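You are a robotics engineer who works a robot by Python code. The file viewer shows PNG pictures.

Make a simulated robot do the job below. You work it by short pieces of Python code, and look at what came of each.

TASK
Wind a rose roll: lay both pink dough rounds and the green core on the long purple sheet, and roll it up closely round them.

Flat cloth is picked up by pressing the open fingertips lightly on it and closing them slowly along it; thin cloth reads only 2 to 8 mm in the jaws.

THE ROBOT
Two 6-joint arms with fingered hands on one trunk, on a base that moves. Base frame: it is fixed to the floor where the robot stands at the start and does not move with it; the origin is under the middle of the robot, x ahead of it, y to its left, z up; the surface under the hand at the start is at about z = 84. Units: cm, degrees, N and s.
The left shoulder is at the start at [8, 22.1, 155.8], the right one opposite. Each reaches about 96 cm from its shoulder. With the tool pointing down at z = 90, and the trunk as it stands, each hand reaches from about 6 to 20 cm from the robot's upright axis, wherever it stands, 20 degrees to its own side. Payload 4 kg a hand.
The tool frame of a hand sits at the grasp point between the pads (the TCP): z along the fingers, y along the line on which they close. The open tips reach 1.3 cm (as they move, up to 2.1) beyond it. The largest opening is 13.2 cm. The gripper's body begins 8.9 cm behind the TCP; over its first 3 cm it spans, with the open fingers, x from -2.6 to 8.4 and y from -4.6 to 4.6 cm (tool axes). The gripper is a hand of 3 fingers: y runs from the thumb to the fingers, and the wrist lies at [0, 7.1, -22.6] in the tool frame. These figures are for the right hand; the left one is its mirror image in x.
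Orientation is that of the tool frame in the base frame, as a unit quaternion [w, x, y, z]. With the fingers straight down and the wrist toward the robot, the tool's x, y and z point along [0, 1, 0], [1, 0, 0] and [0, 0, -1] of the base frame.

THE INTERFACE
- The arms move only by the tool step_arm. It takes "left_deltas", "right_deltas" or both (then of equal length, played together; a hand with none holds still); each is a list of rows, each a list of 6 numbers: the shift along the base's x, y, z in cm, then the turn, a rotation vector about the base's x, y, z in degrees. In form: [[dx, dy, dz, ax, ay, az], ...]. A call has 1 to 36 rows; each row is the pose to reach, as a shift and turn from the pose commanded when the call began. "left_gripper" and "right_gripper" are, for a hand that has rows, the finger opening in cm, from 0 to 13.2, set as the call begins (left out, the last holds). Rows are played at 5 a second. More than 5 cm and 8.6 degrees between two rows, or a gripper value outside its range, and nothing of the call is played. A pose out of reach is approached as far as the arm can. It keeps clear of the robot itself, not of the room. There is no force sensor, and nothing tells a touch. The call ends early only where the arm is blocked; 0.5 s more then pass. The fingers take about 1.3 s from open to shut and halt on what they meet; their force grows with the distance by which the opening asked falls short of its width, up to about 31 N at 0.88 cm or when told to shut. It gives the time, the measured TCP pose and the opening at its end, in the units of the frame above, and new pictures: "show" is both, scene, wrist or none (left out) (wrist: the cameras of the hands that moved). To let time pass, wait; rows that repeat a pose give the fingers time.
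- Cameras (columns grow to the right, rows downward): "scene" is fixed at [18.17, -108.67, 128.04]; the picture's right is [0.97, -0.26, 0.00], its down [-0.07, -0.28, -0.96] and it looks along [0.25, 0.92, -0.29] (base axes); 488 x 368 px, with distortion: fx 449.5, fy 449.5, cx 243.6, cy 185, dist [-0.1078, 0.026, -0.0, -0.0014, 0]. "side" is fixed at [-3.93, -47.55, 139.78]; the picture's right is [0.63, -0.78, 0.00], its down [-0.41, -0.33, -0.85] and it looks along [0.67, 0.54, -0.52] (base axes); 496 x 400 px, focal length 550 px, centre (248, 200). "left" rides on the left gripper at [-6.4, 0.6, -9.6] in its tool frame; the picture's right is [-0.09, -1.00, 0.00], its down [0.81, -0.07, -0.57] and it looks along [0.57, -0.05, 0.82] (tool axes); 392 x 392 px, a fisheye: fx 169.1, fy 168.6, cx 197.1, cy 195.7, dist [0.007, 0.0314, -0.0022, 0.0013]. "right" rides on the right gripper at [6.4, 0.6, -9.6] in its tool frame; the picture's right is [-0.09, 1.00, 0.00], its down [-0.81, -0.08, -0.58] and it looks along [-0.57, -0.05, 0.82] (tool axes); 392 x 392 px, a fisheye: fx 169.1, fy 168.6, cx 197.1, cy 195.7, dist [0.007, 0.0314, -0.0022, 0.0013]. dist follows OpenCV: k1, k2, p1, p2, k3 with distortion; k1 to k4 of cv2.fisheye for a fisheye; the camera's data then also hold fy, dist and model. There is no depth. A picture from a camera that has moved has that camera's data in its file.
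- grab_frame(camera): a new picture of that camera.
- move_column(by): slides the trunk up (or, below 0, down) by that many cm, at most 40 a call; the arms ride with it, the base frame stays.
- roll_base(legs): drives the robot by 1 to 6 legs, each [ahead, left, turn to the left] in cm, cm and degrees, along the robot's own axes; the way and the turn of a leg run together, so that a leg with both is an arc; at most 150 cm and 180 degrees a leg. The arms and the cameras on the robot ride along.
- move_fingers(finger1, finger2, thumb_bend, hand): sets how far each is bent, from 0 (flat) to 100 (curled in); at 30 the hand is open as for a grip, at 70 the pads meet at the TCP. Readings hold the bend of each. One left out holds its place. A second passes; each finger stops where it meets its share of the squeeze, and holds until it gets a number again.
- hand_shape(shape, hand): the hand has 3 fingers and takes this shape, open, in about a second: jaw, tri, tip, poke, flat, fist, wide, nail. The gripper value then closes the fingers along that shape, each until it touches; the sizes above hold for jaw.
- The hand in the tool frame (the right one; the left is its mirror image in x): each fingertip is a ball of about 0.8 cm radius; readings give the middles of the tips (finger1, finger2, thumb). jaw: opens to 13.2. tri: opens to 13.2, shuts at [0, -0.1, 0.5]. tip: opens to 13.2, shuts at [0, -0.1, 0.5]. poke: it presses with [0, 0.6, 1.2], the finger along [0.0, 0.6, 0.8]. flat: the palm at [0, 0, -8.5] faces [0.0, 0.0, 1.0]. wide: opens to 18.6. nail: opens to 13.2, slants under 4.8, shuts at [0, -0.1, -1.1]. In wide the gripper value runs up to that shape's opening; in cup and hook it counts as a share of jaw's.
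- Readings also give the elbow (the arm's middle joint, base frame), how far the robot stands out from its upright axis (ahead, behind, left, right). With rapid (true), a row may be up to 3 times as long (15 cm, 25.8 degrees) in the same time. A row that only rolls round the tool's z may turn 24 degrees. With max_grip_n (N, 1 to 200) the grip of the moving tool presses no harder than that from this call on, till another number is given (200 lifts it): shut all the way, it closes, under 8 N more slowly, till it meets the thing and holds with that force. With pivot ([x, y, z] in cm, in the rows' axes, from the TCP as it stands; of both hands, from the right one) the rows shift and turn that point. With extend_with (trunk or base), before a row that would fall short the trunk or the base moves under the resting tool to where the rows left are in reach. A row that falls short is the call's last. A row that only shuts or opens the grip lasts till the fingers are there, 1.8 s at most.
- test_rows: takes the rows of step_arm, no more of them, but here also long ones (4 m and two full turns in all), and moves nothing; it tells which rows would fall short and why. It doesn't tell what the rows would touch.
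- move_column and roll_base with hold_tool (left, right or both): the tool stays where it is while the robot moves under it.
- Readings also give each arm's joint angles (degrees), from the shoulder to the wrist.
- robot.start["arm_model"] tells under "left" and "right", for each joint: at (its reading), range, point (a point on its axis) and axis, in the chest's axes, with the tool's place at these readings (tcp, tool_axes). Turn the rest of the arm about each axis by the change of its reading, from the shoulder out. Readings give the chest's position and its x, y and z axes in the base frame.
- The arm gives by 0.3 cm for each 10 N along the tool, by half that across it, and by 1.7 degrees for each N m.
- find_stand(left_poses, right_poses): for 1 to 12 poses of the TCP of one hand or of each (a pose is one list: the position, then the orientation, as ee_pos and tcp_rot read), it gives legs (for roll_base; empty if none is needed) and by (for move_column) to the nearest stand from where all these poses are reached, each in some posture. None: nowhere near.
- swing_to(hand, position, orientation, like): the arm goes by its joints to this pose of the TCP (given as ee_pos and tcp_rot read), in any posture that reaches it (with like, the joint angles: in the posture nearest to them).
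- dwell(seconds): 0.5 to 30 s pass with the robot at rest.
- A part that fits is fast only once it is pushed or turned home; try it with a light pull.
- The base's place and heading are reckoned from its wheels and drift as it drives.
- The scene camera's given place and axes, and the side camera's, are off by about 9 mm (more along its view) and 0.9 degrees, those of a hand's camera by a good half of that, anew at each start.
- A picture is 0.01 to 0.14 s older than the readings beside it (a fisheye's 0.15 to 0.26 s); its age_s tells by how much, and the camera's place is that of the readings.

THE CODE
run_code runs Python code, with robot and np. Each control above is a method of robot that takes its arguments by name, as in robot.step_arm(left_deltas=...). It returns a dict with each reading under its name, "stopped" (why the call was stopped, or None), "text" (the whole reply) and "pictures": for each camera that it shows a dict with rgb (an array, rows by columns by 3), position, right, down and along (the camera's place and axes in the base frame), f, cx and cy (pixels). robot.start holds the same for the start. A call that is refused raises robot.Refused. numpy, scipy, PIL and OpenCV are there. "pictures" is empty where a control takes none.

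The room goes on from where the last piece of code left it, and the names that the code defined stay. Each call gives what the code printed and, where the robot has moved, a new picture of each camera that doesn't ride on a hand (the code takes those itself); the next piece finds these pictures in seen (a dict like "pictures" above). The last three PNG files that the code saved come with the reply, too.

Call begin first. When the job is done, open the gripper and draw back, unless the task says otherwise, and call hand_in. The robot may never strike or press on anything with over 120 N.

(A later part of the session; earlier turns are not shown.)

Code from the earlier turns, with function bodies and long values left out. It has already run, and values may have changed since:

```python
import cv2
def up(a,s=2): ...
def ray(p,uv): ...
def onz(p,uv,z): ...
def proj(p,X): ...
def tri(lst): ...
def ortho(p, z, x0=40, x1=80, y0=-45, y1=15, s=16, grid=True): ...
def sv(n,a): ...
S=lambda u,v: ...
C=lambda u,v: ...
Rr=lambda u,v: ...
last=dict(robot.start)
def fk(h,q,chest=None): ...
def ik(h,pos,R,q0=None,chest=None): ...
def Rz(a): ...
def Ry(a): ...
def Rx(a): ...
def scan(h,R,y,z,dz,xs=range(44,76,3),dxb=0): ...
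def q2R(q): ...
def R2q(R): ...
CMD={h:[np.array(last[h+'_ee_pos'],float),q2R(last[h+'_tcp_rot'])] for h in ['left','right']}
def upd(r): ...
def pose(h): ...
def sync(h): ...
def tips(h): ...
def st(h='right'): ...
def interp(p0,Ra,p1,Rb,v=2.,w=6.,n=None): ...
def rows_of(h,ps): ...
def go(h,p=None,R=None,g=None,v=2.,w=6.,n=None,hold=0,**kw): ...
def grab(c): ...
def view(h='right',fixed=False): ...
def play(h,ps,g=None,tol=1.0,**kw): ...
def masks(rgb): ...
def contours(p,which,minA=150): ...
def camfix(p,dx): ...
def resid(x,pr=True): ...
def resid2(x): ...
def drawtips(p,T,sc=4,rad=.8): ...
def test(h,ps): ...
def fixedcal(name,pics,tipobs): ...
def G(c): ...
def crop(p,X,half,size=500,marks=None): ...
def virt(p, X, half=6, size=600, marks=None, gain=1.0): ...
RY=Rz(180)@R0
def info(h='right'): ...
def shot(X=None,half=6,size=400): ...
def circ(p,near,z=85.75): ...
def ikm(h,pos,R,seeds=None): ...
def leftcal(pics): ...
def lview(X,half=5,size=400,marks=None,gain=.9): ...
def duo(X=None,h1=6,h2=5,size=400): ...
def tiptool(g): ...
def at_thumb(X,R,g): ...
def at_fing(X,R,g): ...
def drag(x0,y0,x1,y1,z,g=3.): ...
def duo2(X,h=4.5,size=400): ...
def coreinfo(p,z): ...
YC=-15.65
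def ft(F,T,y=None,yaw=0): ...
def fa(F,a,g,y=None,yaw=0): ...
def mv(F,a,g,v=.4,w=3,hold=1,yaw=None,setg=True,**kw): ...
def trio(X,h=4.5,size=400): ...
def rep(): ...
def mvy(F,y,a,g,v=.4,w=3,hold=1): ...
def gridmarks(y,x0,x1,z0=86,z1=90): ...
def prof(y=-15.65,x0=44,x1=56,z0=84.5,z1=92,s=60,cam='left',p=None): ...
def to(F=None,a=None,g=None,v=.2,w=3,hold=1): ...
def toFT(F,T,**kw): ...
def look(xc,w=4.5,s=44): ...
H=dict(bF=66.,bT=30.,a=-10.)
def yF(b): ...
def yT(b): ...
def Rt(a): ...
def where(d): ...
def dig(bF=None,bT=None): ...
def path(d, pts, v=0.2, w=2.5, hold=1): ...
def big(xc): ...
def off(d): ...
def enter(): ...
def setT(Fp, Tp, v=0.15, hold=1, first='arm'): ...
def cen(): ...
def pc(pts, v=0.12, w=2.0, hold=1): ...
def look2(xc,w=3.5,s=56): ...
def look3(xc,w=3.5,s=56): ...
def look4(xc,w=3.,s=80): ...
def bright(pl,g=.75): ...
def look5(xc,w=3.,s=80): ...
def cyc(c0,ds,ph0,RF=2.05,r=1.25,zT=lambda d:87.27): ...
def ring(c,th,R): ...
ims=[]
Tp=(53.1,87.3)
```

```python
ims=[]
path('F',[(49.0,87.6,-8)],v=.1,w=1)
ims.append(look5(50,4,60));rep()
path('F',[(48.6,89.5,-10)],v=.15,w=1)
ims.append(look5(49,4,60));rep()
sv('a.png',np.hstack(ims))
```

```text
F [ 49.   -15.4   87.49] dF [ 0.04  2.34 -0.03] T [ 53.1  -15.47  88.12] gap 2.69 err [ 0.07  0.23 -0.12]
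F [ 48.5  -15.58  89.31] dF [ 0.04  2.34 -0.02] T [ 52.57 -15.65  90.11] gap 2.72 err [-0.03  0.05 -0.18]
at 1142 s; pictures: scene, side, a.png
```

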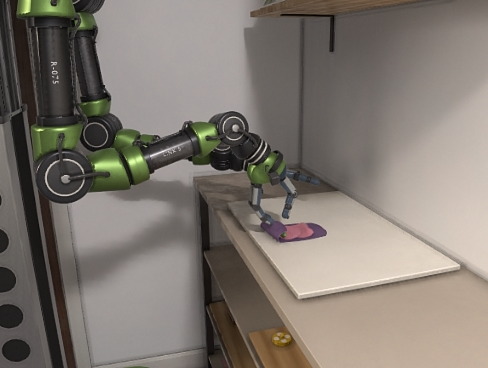

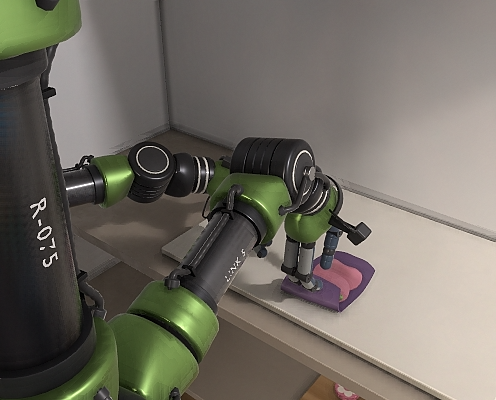

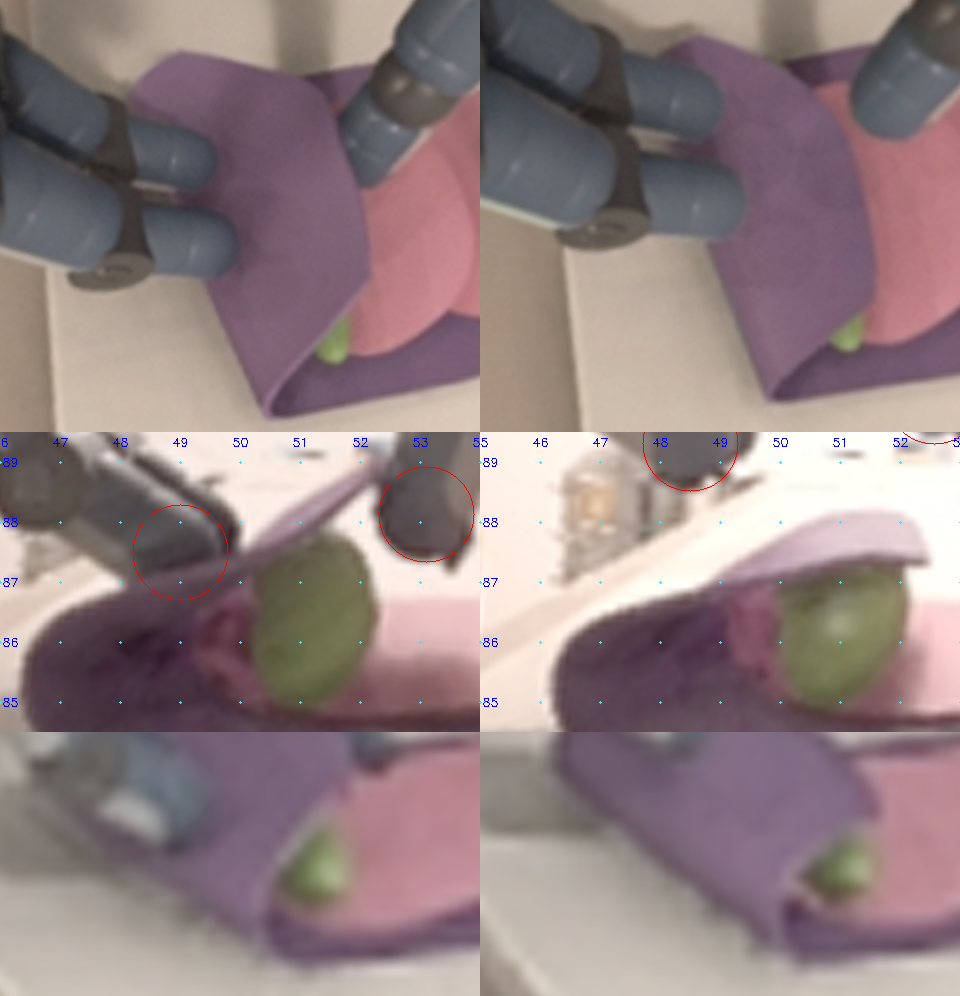

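```python
go('right',(50,-15.5,93),Rt(-10),v=.6); H['a']=-10; dig(40,30)
robot.dwell(seconds=.5)
p=G('right')
sv('a.png',ortho(p,86.3,44,66,-24,-7,36))
pl=bright(G('left'))
sv('b.png',np.vstack([prof(x0=45,x1=56,z0=84,z1=90,s=80,p=pl),prof(y=-11,x0=45,x1=56,z0=84,z1=90,s=80,p=pl)]))
sv('c.png',np.hstack([virt(G('scene'),(52,-15.6,87.0),8,600,gain=1.5)['rgb'],virt(G('side'),(52,-15.6,87.0),8,600,gain=1.5)['rgb']]))
```

```text
at 1145 s; pictures: scene, side, a.png, b.png, c.png
```

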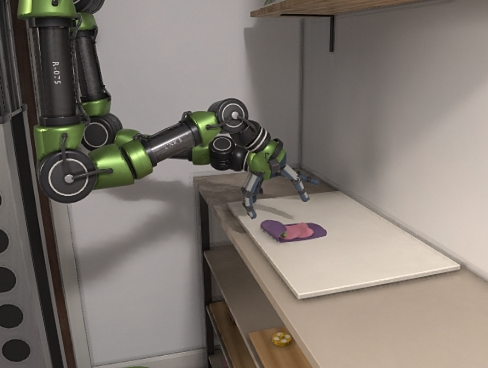

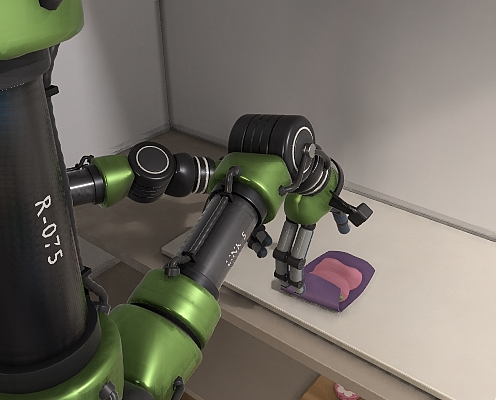

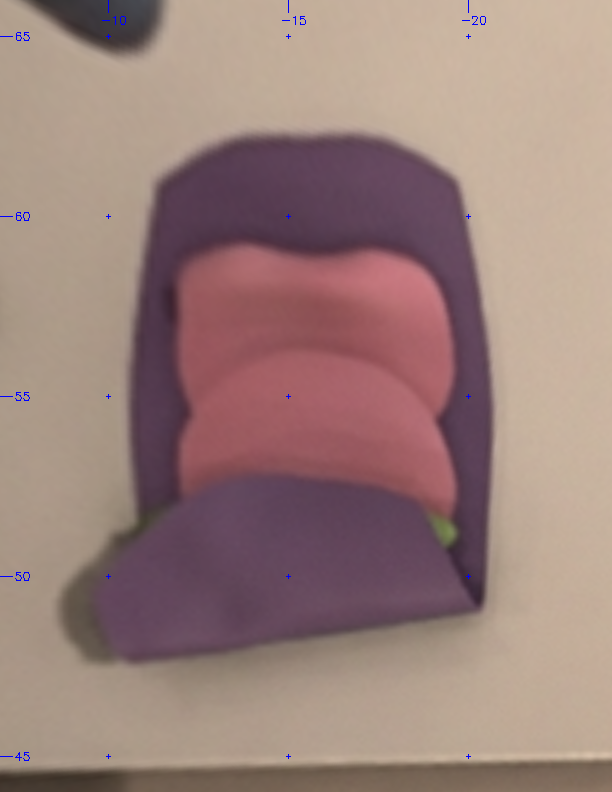

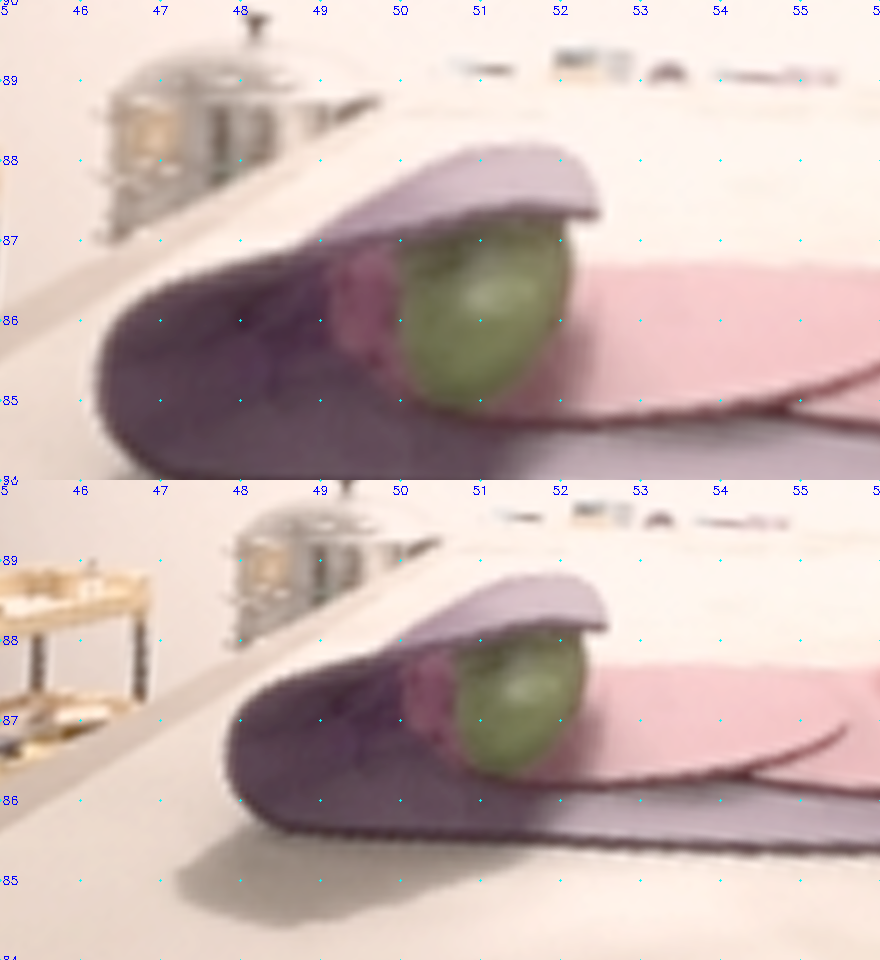

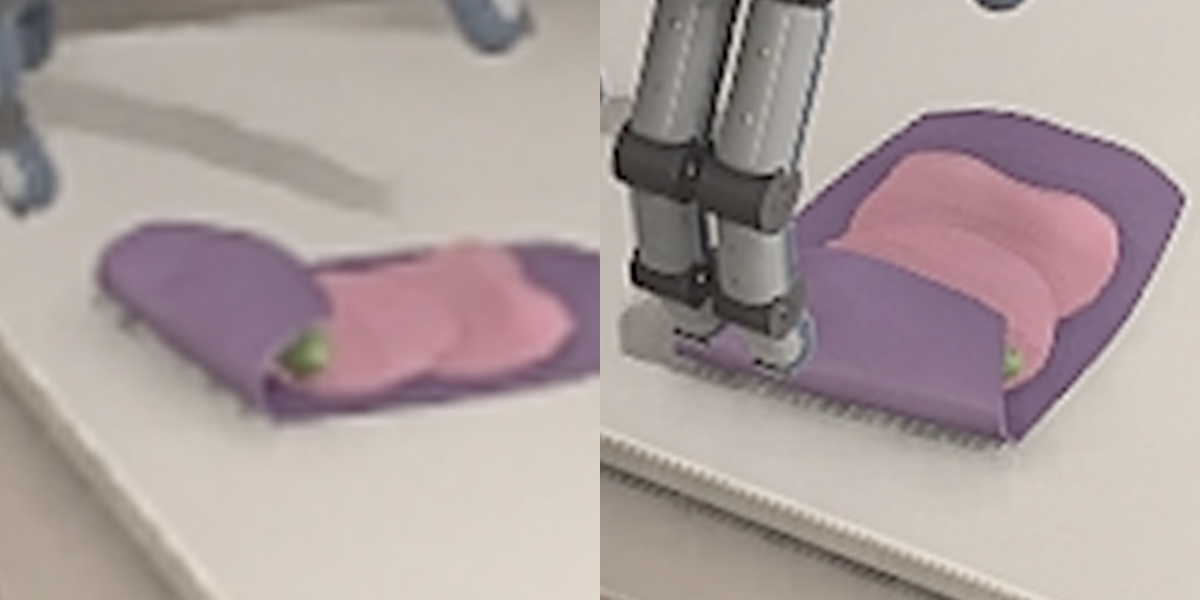

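```python
dig(66,30)
path('F',[(46.3,89,-14,-13.2)],v=.6,w=3,hold=0)
path('F',[(46.4,86.72,-14,-13.2)],v=.25)
path('F',[(47.2,86.72,-14,-13.2),(48.2,87.0,-14,-13.3),(48.7,87.3,-14,-13.4)],v=.1);rep()
a=look5(51,4,60)
path('F',[(47.6,87.0,-14,-13.4),(47.0,89,-14,-13.4)],v=.15,hold=0)
go('right',(50,-15.5,93),Rt(-10),v=.6); H['a']=-10; dig(40,30)
robot.dwell(seconds=.5)
sv('a.png',a)
sv('b.png',ortho(G('right'),86.6,44,66,-24,-7,30))
```

```text
F [ 48.61 -13.27  87.11] dF [0.01 2.41 0.07] T [ 57.32 -13.25  89.48] gap 7.53 err [-0.1   0.12 -0.07]
at 1165 s; pictures: scene, side, a.png, b.png
```

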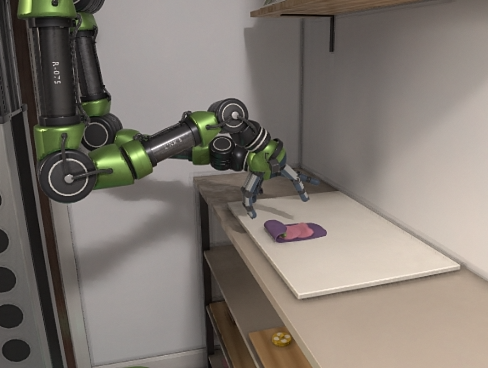

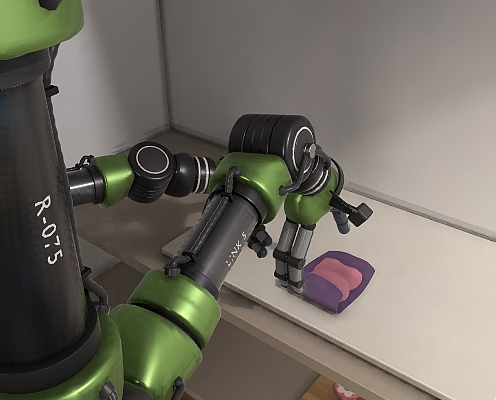

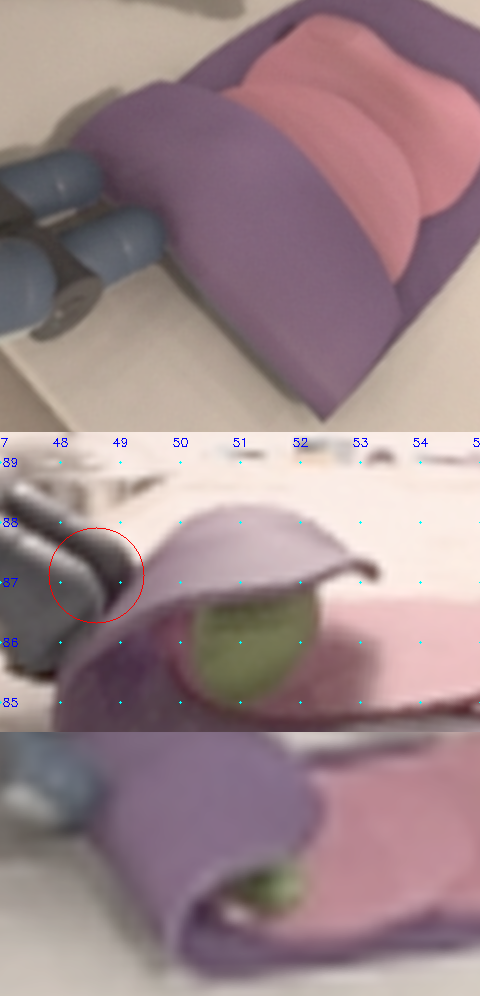

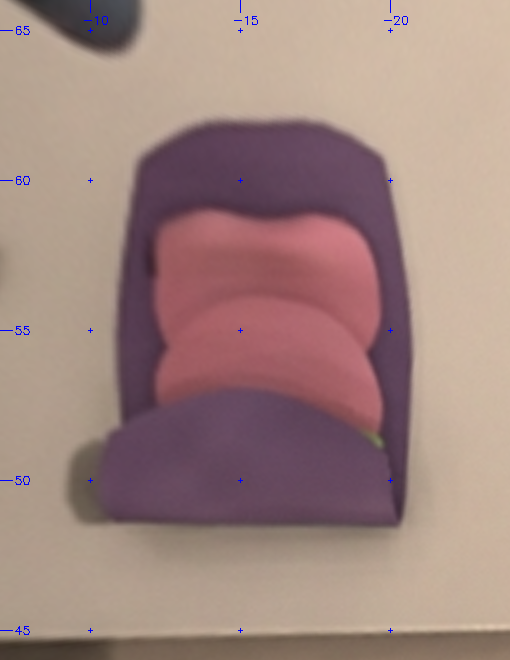

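```python
go('left',(59,-3,93),Rz(16)@Rx(-55)@RY,v=1,w=4)
upd(robot.move_fingers(hand='left',finger1=30,finger2=90,thumb_bend=27))
robot.dwell(seconds=.5); upd(robot.dwell(seconds=.5))
print(last['left_bend'],last['left_fingertips'])
for rz,rx in [(16,-55),(12,-52),(20,-52)]:
    R=Rz(rz)@Rx(rx)@RY;o=np.array(last['left_fingertips'][0])
    for P in [(51,-14.8,89),(56,-14.8,89.5),(62,-14.8,90)]:
        p=np.array(P)-R@o
        print(rz,rx,P,p.round(1),str(test('left',[(p,R)]))[:100])
```

```text
[30.0, 83.0, 28.0] [[-1.06, 7.42, 0.49], [1.17, -1.45, -1.22], [-0.01, -7.79, 0.25]]
16 -55 (51, -14.8, 89) [ 58.2 -13.   90.1] every row is in reach
left fingertips at the last pose, as now bent (base frame): [[50.9, -14.7, 88.
16 -55 (56, -14.8, 89.5) [ 63.2 -13.   90.6] every row is in reach
left fingertips at the last pose, as now bent (base frame): [[55.9, -14.7, 89.
16 -55 (62, -14.8, 90) [ 69.2 -13.   91.1] every row is in reach
left fingertips at the last pose, as now bent (base frame): [[61.9, -14.7, 89.
12 -52 (51, -14.8, 89) [ 58.3 -13.5  90.1] every row is in reach
left fingertips at the last pose, as now bent (base frame): [[50.9, -14.7, 88.
12 -52 (56, -14.8, 89.5) [ 63.3 -13.5  90.6] every row is in reach
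left fingertips at the last pose, as now bent (base frame): [[55.9, -14.7, 89.
12 -52 (62, -14.8, 90) [ 69.3 -13.5  91.1] every row is in reach
left fingertips at the last pose, as now bent (base frame): [[61.9, -14.7, 89.
20 -52 (51, -14.8, 89) [ 58.1 -12.5  90.1] every row is in reach
left fingertips at the last pose, as now bent (base frame): [[50.9, -14.7, 88.
20 -52 (56, -14.8, 89.5) [ 63.1 -12.5  90.6] every row is in reach
left fingertips at the last pose, as now bent (base frame): [[55.9, -14.7, 89.
20 -52 (62, -14.8, 90) [ 69.1 -12.5  91.1] every row is in reach
left fingertips at the last pose, as now bent (base frame): [[61.9, -14.7, 89.
at 1169 s; pictures: scene, side
```

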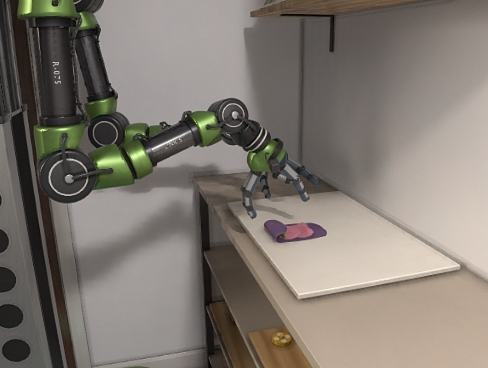

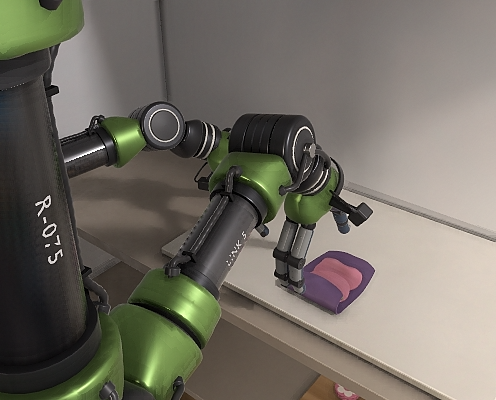

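```python
RP=Rz(14)@Rx(-54)@RY; oP=np.array([-1.06,7.42,.49])
def Ppos(): p,R=CMD['left'];return p+R@oP
def goP(P,v=.3,hold=1): return go('left',np.array(P,float)-RP@oP,RP,v=v,w=3,hold=hold)
def both(steps,v=.1,w=1.5,hold=1):
    # steps: ((Fx,Fz,tilt),(Px,Py,Pz))
    cur=where('F');a0=H['a'];cp=Ppos();pr=[];pl=[]
    for (Fq,Pq) in steps:
        X=np.array([Fq[0],YC,Fq[1]],float);a=Fq[2];Pq=np.array(Pq,float)
        n=max(1,int(np.ceil(max(np.linalg.norm(X-cur)/v,np.linalg.norm(Pq-cp)/v,abs(a-a0)/w))))
        for k in range(1,n+1):
            s=k/n;R=Rt(a0+(a-a0)*s);pr.append((cur+(X-cur)*s-R@off('F'),R));pl.append((cp+(Pq-cp)*s-RP@oP,RP))
        cur,a0,cp=X,a,Pq
    pr+=[pr[-1]]*hold;pl+=[pl[-1]]*hold;H['a']=a0
    while pr:
        r=upd(robot.step_arm(right_deltas=rows_of('right',pr[:36]),left_deltas=rows_of('left',pl[:36])))
        CMD['right']=list(pr[:36][-1]);CMD['left']=list(pl[:36][-1]);pr=pr[36:];pl=pl[36:]
        if r.get('stopped') or 'short' in r['text']:
            print(r['text']);sync('left');sync('right');raise RuntimeError('short')
def look6(xc,w=3.,s=80):
    robot.dwell(seconds=.5)
    a=prof(x0=xc-w,x1=xc+w,z0=84.3,z1=90,s=s,p=bright(G('left')))
    t=tips('left')[0];cv2.circle(a,(int((t[0]-xc+w)*s),int((90-t[2])*s)),int(.8*s),(255,255,0),1)
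    n=a.shape[1]
    b=shot(np.array([xc,-15.6,87.3]),6.5,n)[int(n*.08):int(n*.95)]
    c=virt(G('scene'),(xc,-17.6,87.3),4.5,n,gain=1.5)['rgb'][int(n*.22):int(n*.82)]
    return np.vstack([b,a,c])
def rep2(): rep();print('P',tips('left')[0].round(2),'cmd',Ppos().round(2),'| F',where('F').round(2),'T',where('T').round(2),H)
dig(66,40)
path('F',[(47.2,89,-20)],v=.6,w=3,hold=0)
path('F',[(47.3,86.72,-20)],v=.25)
goP((51.0,-9,90.5),v=.6)
path('F',[(48.0,86.75,-20),(48.8,87.05,-22)],v=.1)
ims=[look6(51.5)];rep2()
sv('a.png',np.hstack(ims))
```

```text
F [ 48.65 -15.5   86.84] dF [ 0.    2.44 -0.08] T [ 55.37 -15.54  89.65] gap 5.92 err [-0.07  0.11 -0.13]
P [50.93 -9.1  90.44] cmd [51.  -9.  90.5] | F [ 48.8  -15.65  87.05] T [ 55.54 -15.65  89.88] {'bF': 66, 'bT': 40, 'a': -22}
at 1180 s; pictures: scene, side, a.png
```

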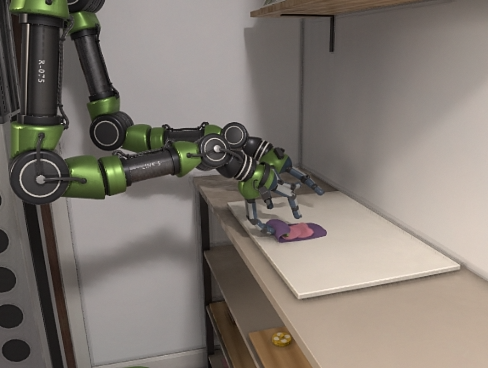

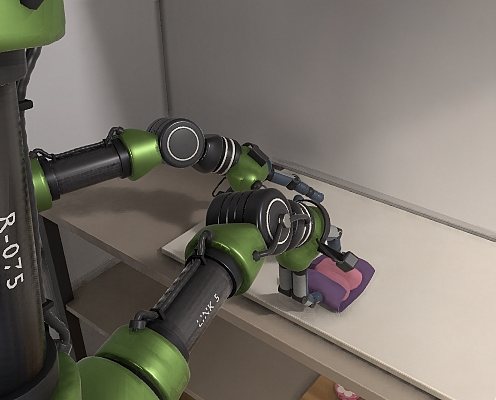

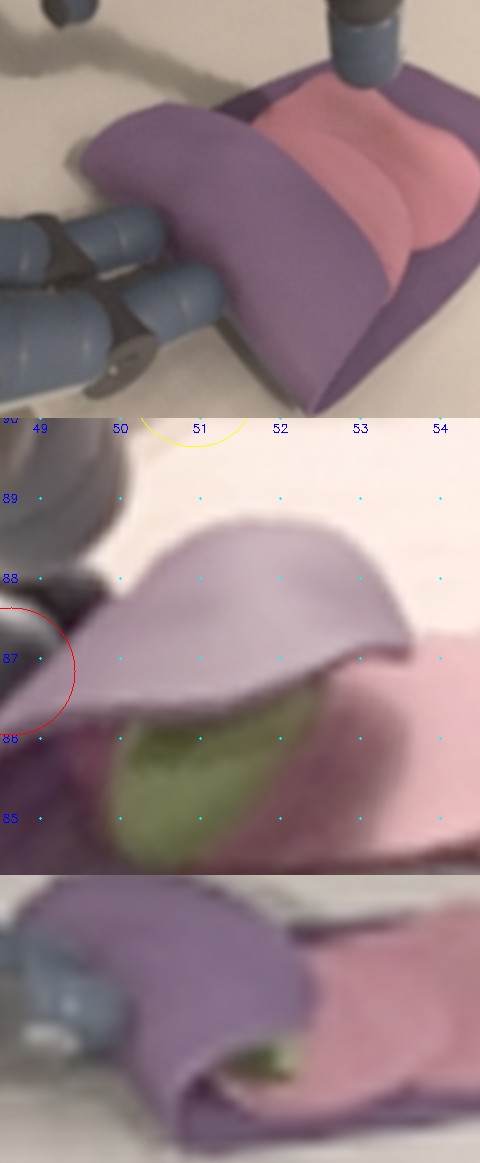

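```python
ims=[]
goP((48.5,-8.5,89.6),v=.5)
setT((48.9,86.95),(54.4,88.2),v=.1,first='thumb')
setT((48.9,86.9),(53.7,87.7),v=.1)
setT((48.9,86.85),(53.1,87.35),v=.08)
ims.append(look6(51.3));rep2()
path('T',[(52.5,87.3,-5.5)],v=.06,w=1)
ims.append(look6(51));rep2()
sv('a.png',np.hstack(ims))
```

```text
F [ 48.73 -15.47  86.77] dF [-0.02  2.44 -0.07] T [ 53.08 -15.54  87.31] gap 3.02 err [-0.07  0.14 -0.01]
P [48.36 -8.51 89.54] cmd [48.5 -8.5 89.6] | F [ 48.9  -15.65  86.85] T [ 53.1  -15.65  87.35] {'bF': 66, 'bT': 58.850000000000406, 'a': np.float64(-5.43312261812994)}
F [ 48.18 -15.44  86.68] dF [-0.02  2.44 -0.07] T [ 52.53 -15.51  87.22] gap 3.07 err [-0.02  0.17 -0.05]
P [48.37 -8.51 89.53] cmd [48.5 -8.5 89.6] | F [ 48.3  -15.65  86.8 ] T [ 52.5  -15.65  87.3 ] {'bF': 66, 'bT': 58.850000000000406, 'a': -5.5}
at 1192 s; pictures: scene, side, a.png
```

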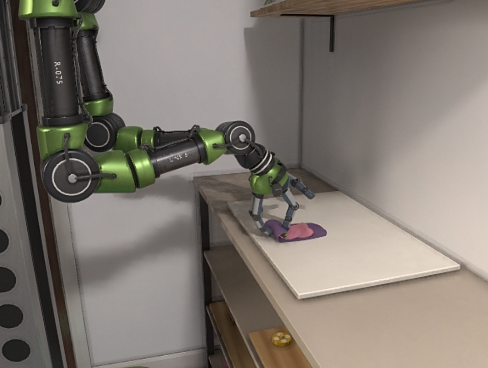

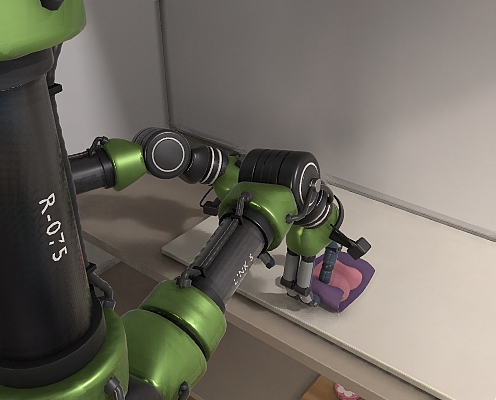

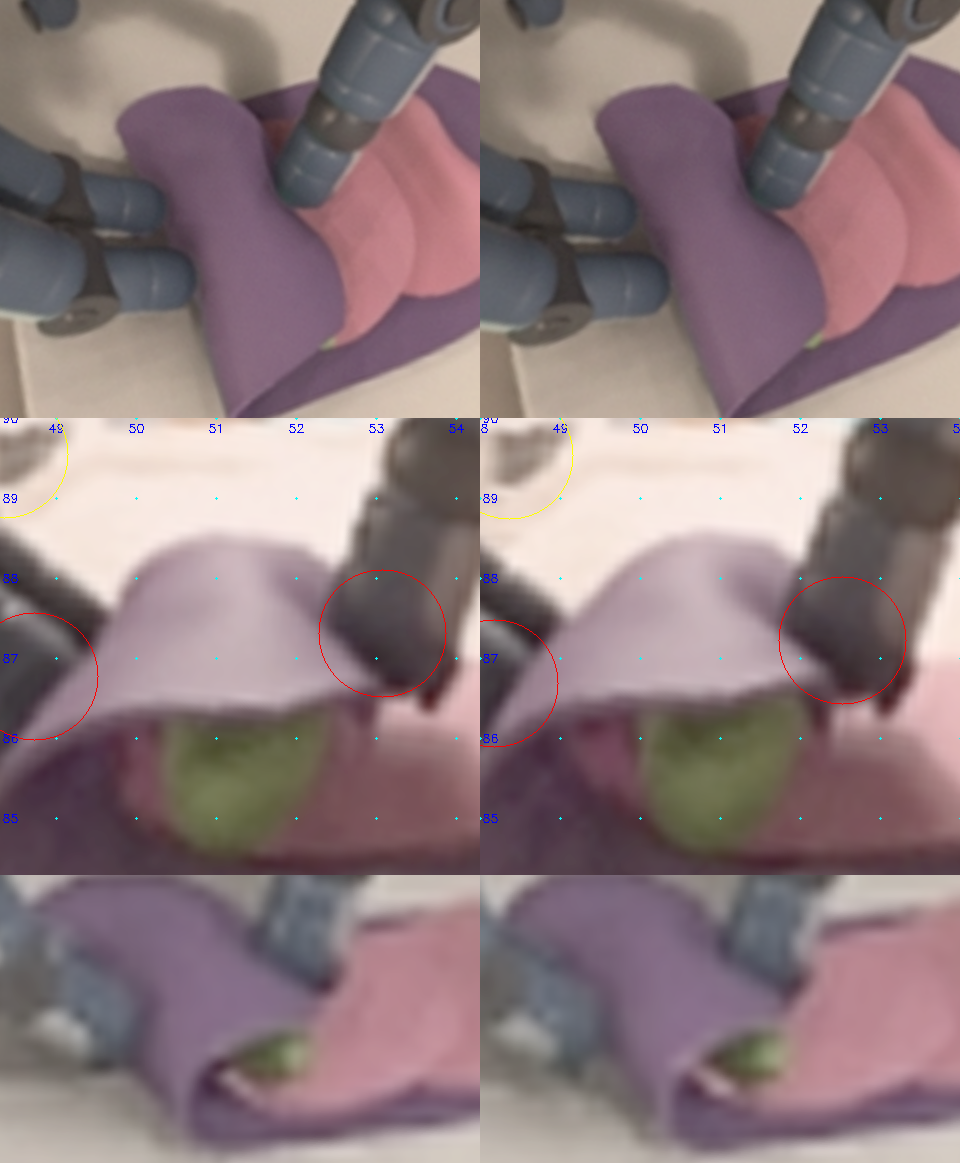

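```python
ims=[]
setT((48.15,86.78),(52.0,87.28),v=.06)
setT((48.35,86.78),(52.05,87.28),v=.06)
ims.append(look6(50.8));rep2()
goP((50.3,-9,90.2),v=.4,hold=0)
goP((50.3,-14.9,90.0),v=.3)
ims.append(look6(50.8));rep2()
sv('a.png',np.hstack(ims))
```

```text
F [ 48.37 -15.46  86.81] dF [-0.03  2.44 -0.07] T [ 52.38 -15.5   87.39] gap 2.61 err [0.12 0.15 0.09]
P [48.37 -8.51 89.54] cmd [48.5 -8.5 89.6] | F [ 48.35 -15.65  86.78] T [ 52.05 -15.65  87.28] {'bF': 66, 'bT': 61.85000000000045, 'a': np.float64(-6.162199588437876)}
F [ 48.37 -15.47  86.81] dF [-0.03  2.44 -0.07] T [ 52.38 -15.51  87.39] gap 2.61 err [0.12 0.14 0.09]
P [ 50.21 -14.95  89.92] cmd [ 50.3 -14.9  90. ] | F [ 48.35 -15.65  86.78] T [ 52.05 -15.65  87.28] {'bF': 66, 'bT': 61.85000000000045, 'a': np.float64(-6.162199588437876)}
at 1203 s; pictures: scene, side, a.png
```

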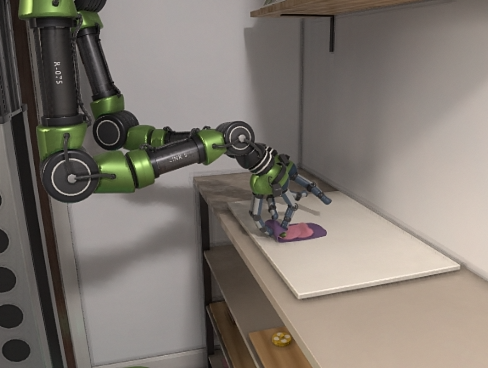

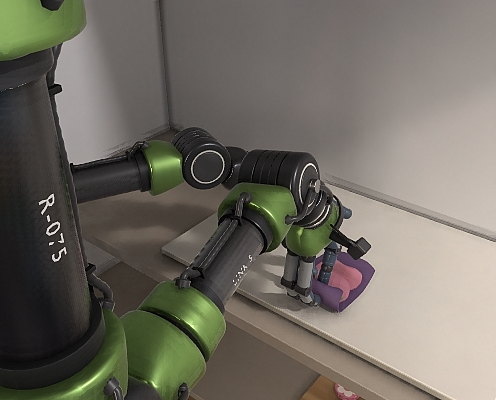

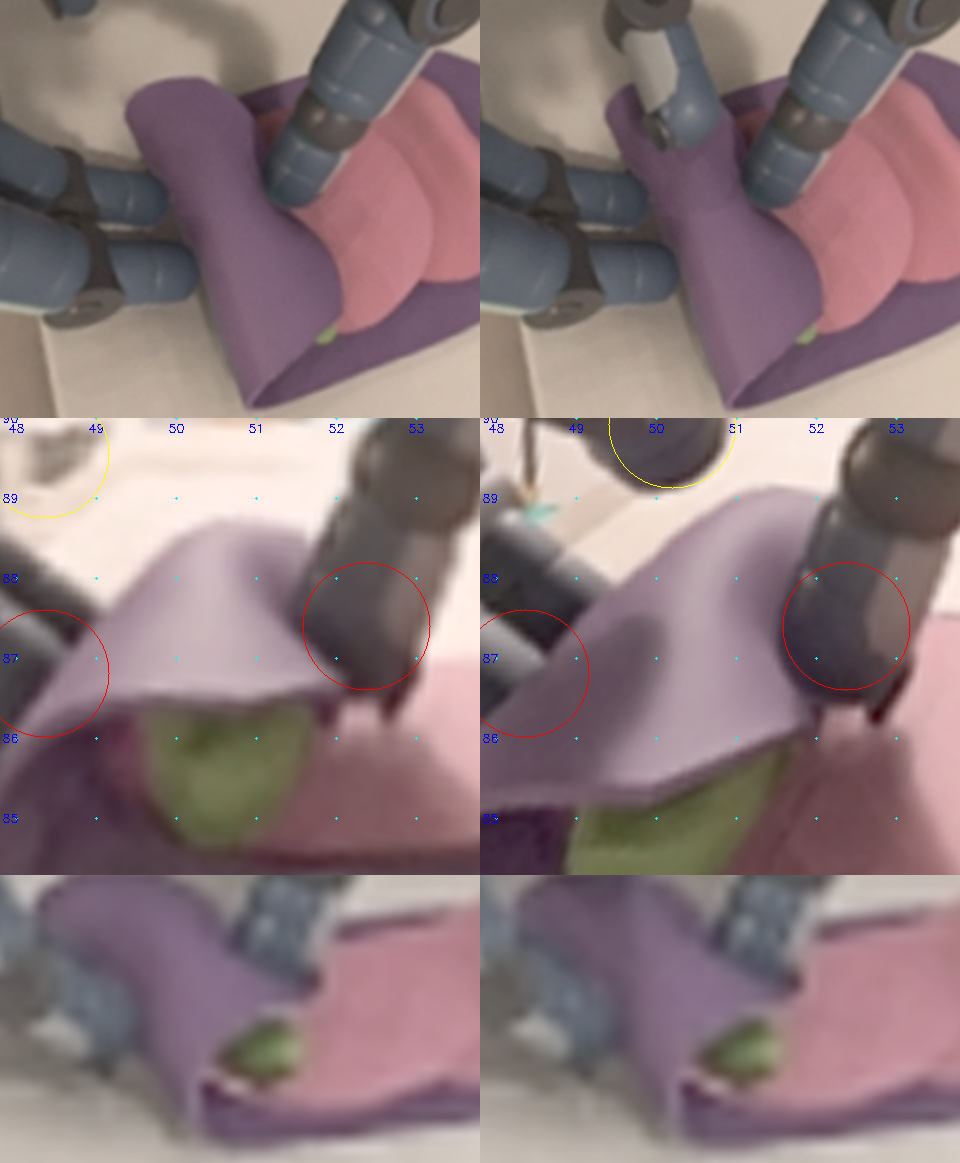

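```python
ims=[]
yP=-15.1
goP((50.95,yP,89.5),v=.15,hold=0)
goP((51.05,yP,89.05),v=.08)
ims.append(look6(51));rep2()
both([((48.65,87.0,-4.5),(51.35,yP,88.9)),((48.98,87.28,-1),(51.7,yP,88.75))],v=.06,w=1)
ims.append(look6(51.3));rep2()
sv('a.png',np.hstack(ims))
```

```text
F [ 48.38 -15.47  86.81] dF [-0.03  2.44 -0.07] T [ 52.39 -15.51  87.39] gap 2.61 err [0.13 0.14 0.09]
P [ 50.97 -15.08  89.02] cmd [ 51.05 -15.1   89.05] | F [ 48.35 -15.65  86.78] T [ 52.05 -15.65  87.28] {'bF': 66, 'bT': 61.85000000000045, 'a': np.float64(-6.162199588437876)}
F [ 48.83 -15.6   87.05] dF [-0.03  2.44 -0.06] T [ 52.88 -15.65  87.28] gap 2.56 err [-0.04  0.01 -0.18]
P [ 51.61 -15.24  88.59] cmd [ 51.7  -15.1   88.75] | F [ 48.98 -15.65  87.28] T [ 52.71 -15.65  87.45] {'bF': 66, 'bT': 61.85000000000045, 'a': -1}
at 1210 s; pictures: scene, side, a.png
```

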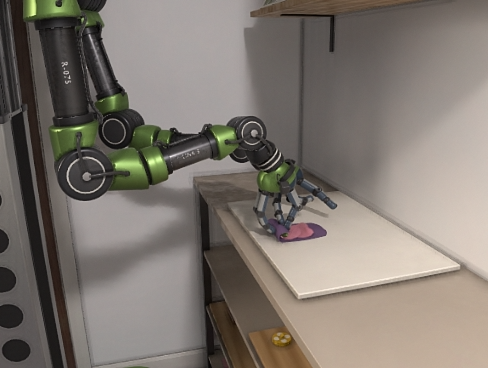

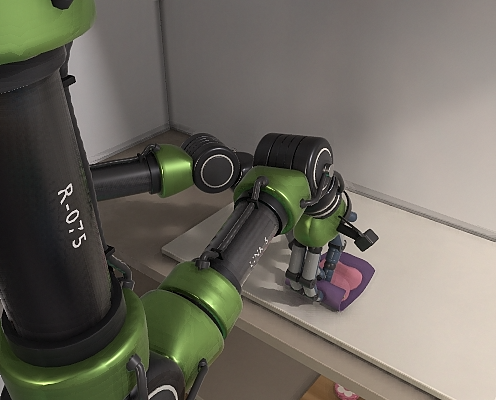

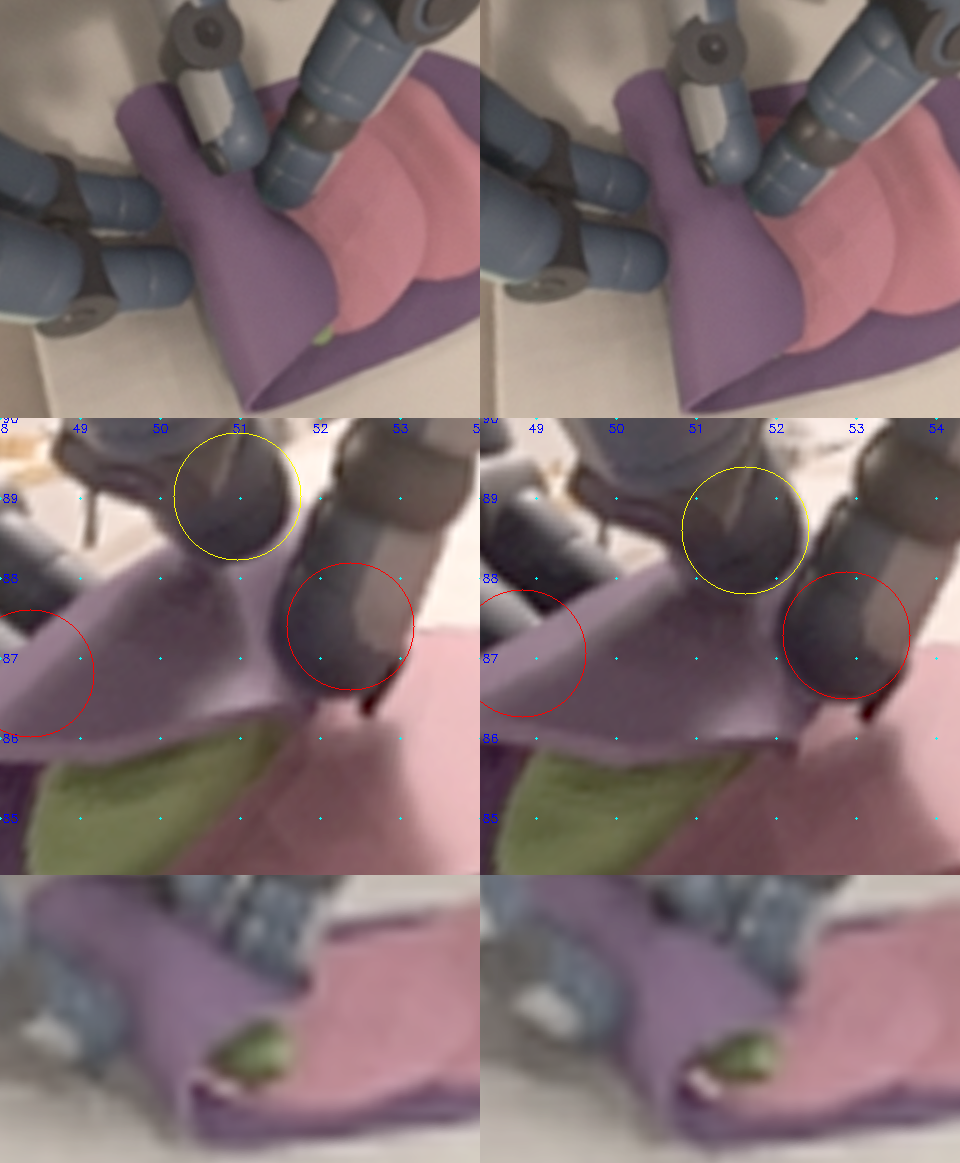

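```python
ims=[]
dig(bT=59.4)
ims.append(look6(51.6));rep2()
both([((49.2,87.55,0),(52.05,yP,88.72)),((49.45,87.8,1.5),(52.4,yP,88.58))],v=.06,w=1)
ims.append(look6(51.8));rep2()
sv('a.png',np.hstack(ims))
```

```text
F [ 48.84 -15.6   87.09] dF [-0.03  2.44 -0.06] T [ 53.19 -15.67  87.28] gap 2.88 err [-0.03  0.01 -0.14]
P [ 51.61 -15.24  88.58] cmd [ 51.7  -15.1   88.75] | F [ 48.98 -15.65  87.28] T [ 53.11 -15.65  87.45] {'bF': 66, 'bT': 59.4, 'a': -1}
F [ 49.38 -15.43  87.68] dF [-0.03  2.44 -0.06] T [ 53.74 -15.48  87.63] gap 2.89 err [ 0.04  0.17 -0.07]
P [ 52.3  -15.19  88.5 ] cmd [ 52.4  -15.1   88.58] | F [ 49.45 -15.65  87.8 ] T [ 53.59 -15.65  87.79] {'bF': 66, 'bT': 59.4, 'a': 1.5}
at 1215 s; pictures: scene, side, a.png
```

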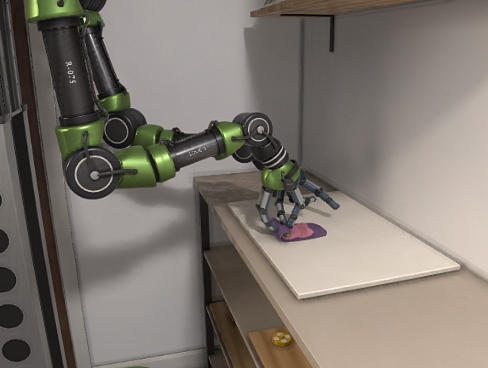

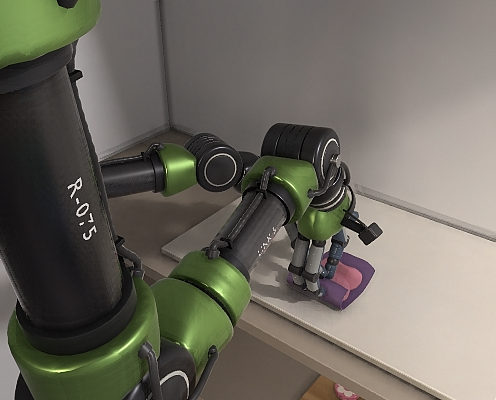

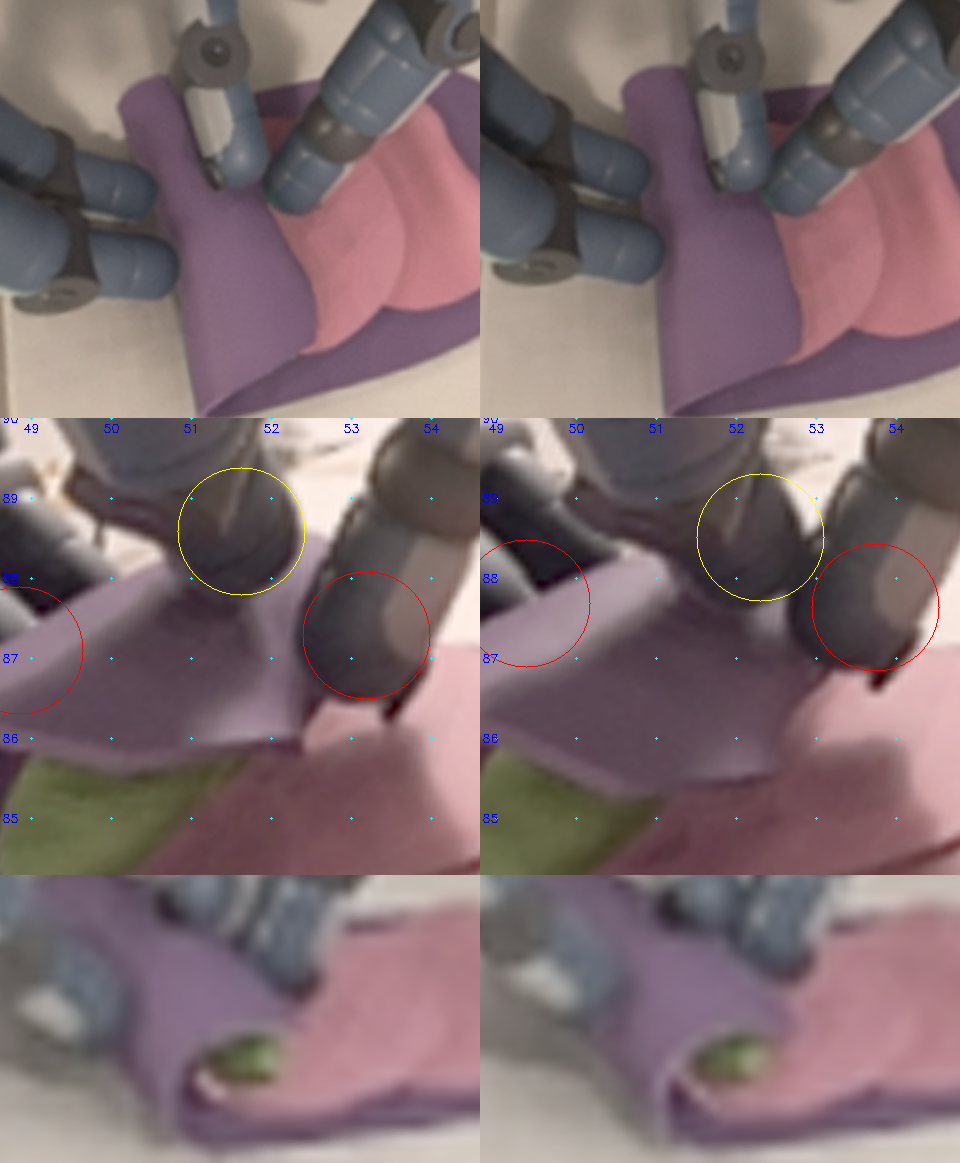

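```python
ims=[]
both([((49.55,87.9,1.5),(52.6,yP,88.52))],v=.06,w=1,hold=0)
dig(bT=56)
both([((49.9,88.1,2),(53.05,yP,88.35))],v=.06,w=1)
ims.append(look6(52.2));rep2()
dig(bT=52)
both([((50.3,88.3,3),(53.45,yP,88.2))],v=.06,w=1)
ims.append(look6(52.5));rep2()
sv('a.png',np.hstack(ims))
```

```text
F [ 49.72 -15.46  87.96] dF [-0.03  2.44 -0.08] T [ 54.49 -15.53  87.85] gap 3.31 err [-0.07  0.15 -0.1 ]
P [ 52.95 -15.12  88.16] cmd [ 53.05 -15.1   88.35] | F [ 49.9  -15.65  88.1 ] T [ 54.59 -15.65  88.04] {'bF': 66, 'bT': 56, 'a': 2}
F [ 50.18 -15.51  88.05] dF [-0.03  2.44 -0.07] T [ 55.62 -15.55  87.9 ] gap 3.98 err [-0.02  0.09 -0.19]
P [ 53.38 -15.07  87.95] cmd [ 53.45 -15.1   88.2 ] | F [ 50.3  -15.65  88.3 ] T [ 55.64 -15.65  88.12] {'bF': 66, 'bT': 52, 'a': 3}
at 1223 s; pictures: scene, side, a.png
```

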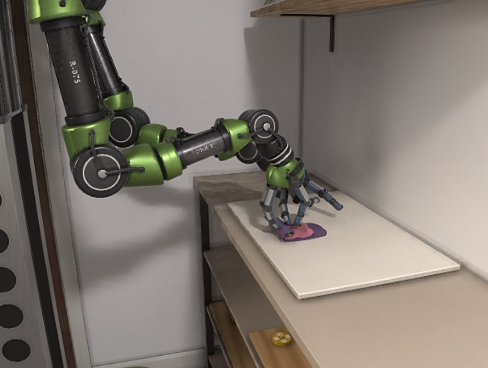

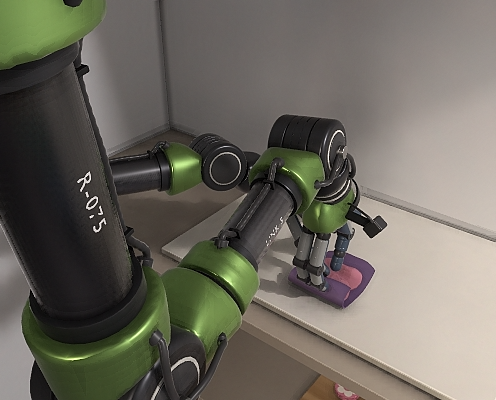

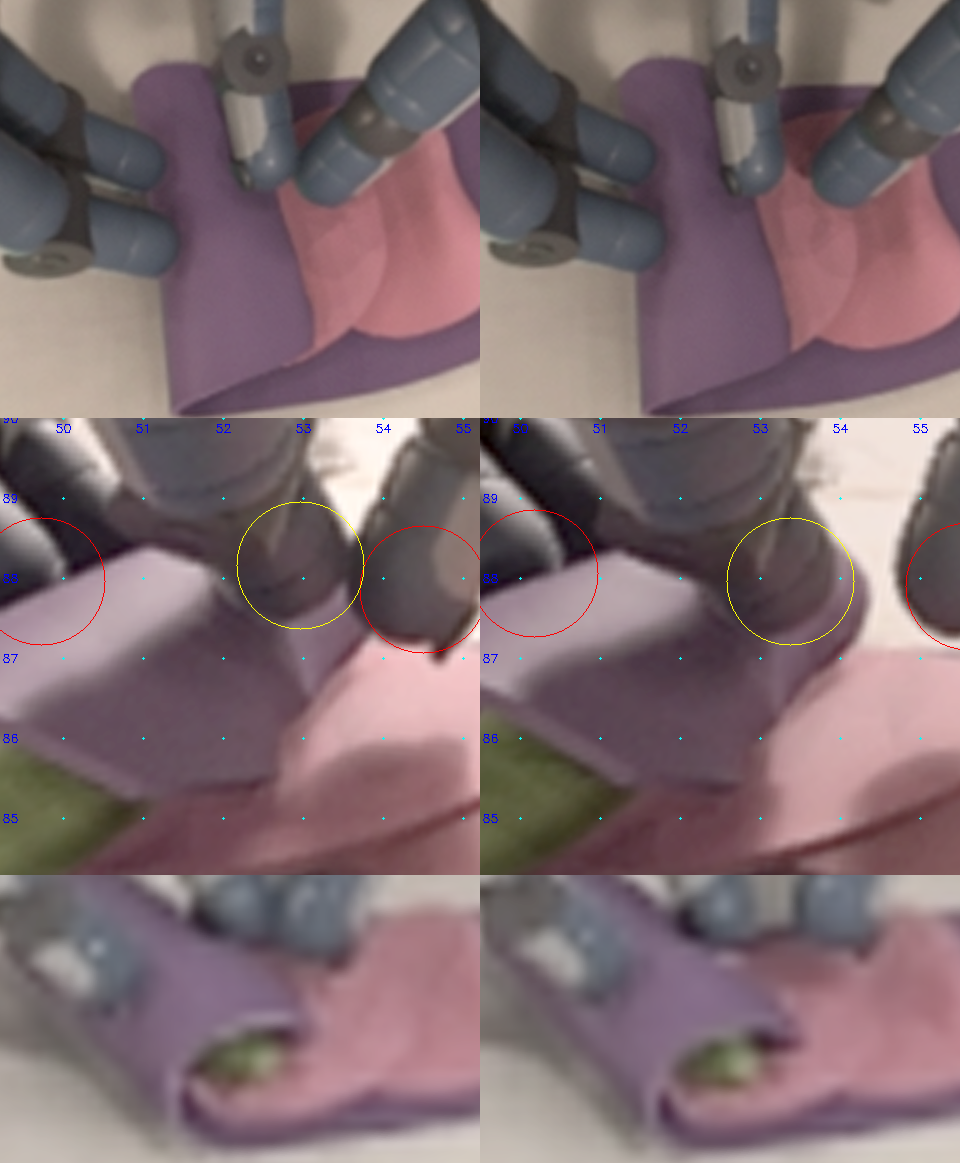

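```python
ims=[]
dig(bT=32)
path('F',[(49.6,88.35,-2),(48.6,88.1,-7)],v=.12,w=1.2)
ims.append(look6(51.8,3.4,70));rep2()
sv('a.png',np.hstack(ims))
```

```text
F [ 48.52 -15.44  87.89] dF [-0.01  2.44 -0.07] T [ 57.18 -15.44  89.2 ] gap 7.23 err [ 0.02  0.16 -0.14]
P [ 53.37 -15.07  87.91] cmd [ 53.45 -15.1   88.2 ] | F [ 48.6  -15.65  88.1 ] T [ 57.14 -15.65  89.25] {'bF': 66, 'bT': 32, 'a': -7}
at 1228 s; pictures: scene, side, a.png
```

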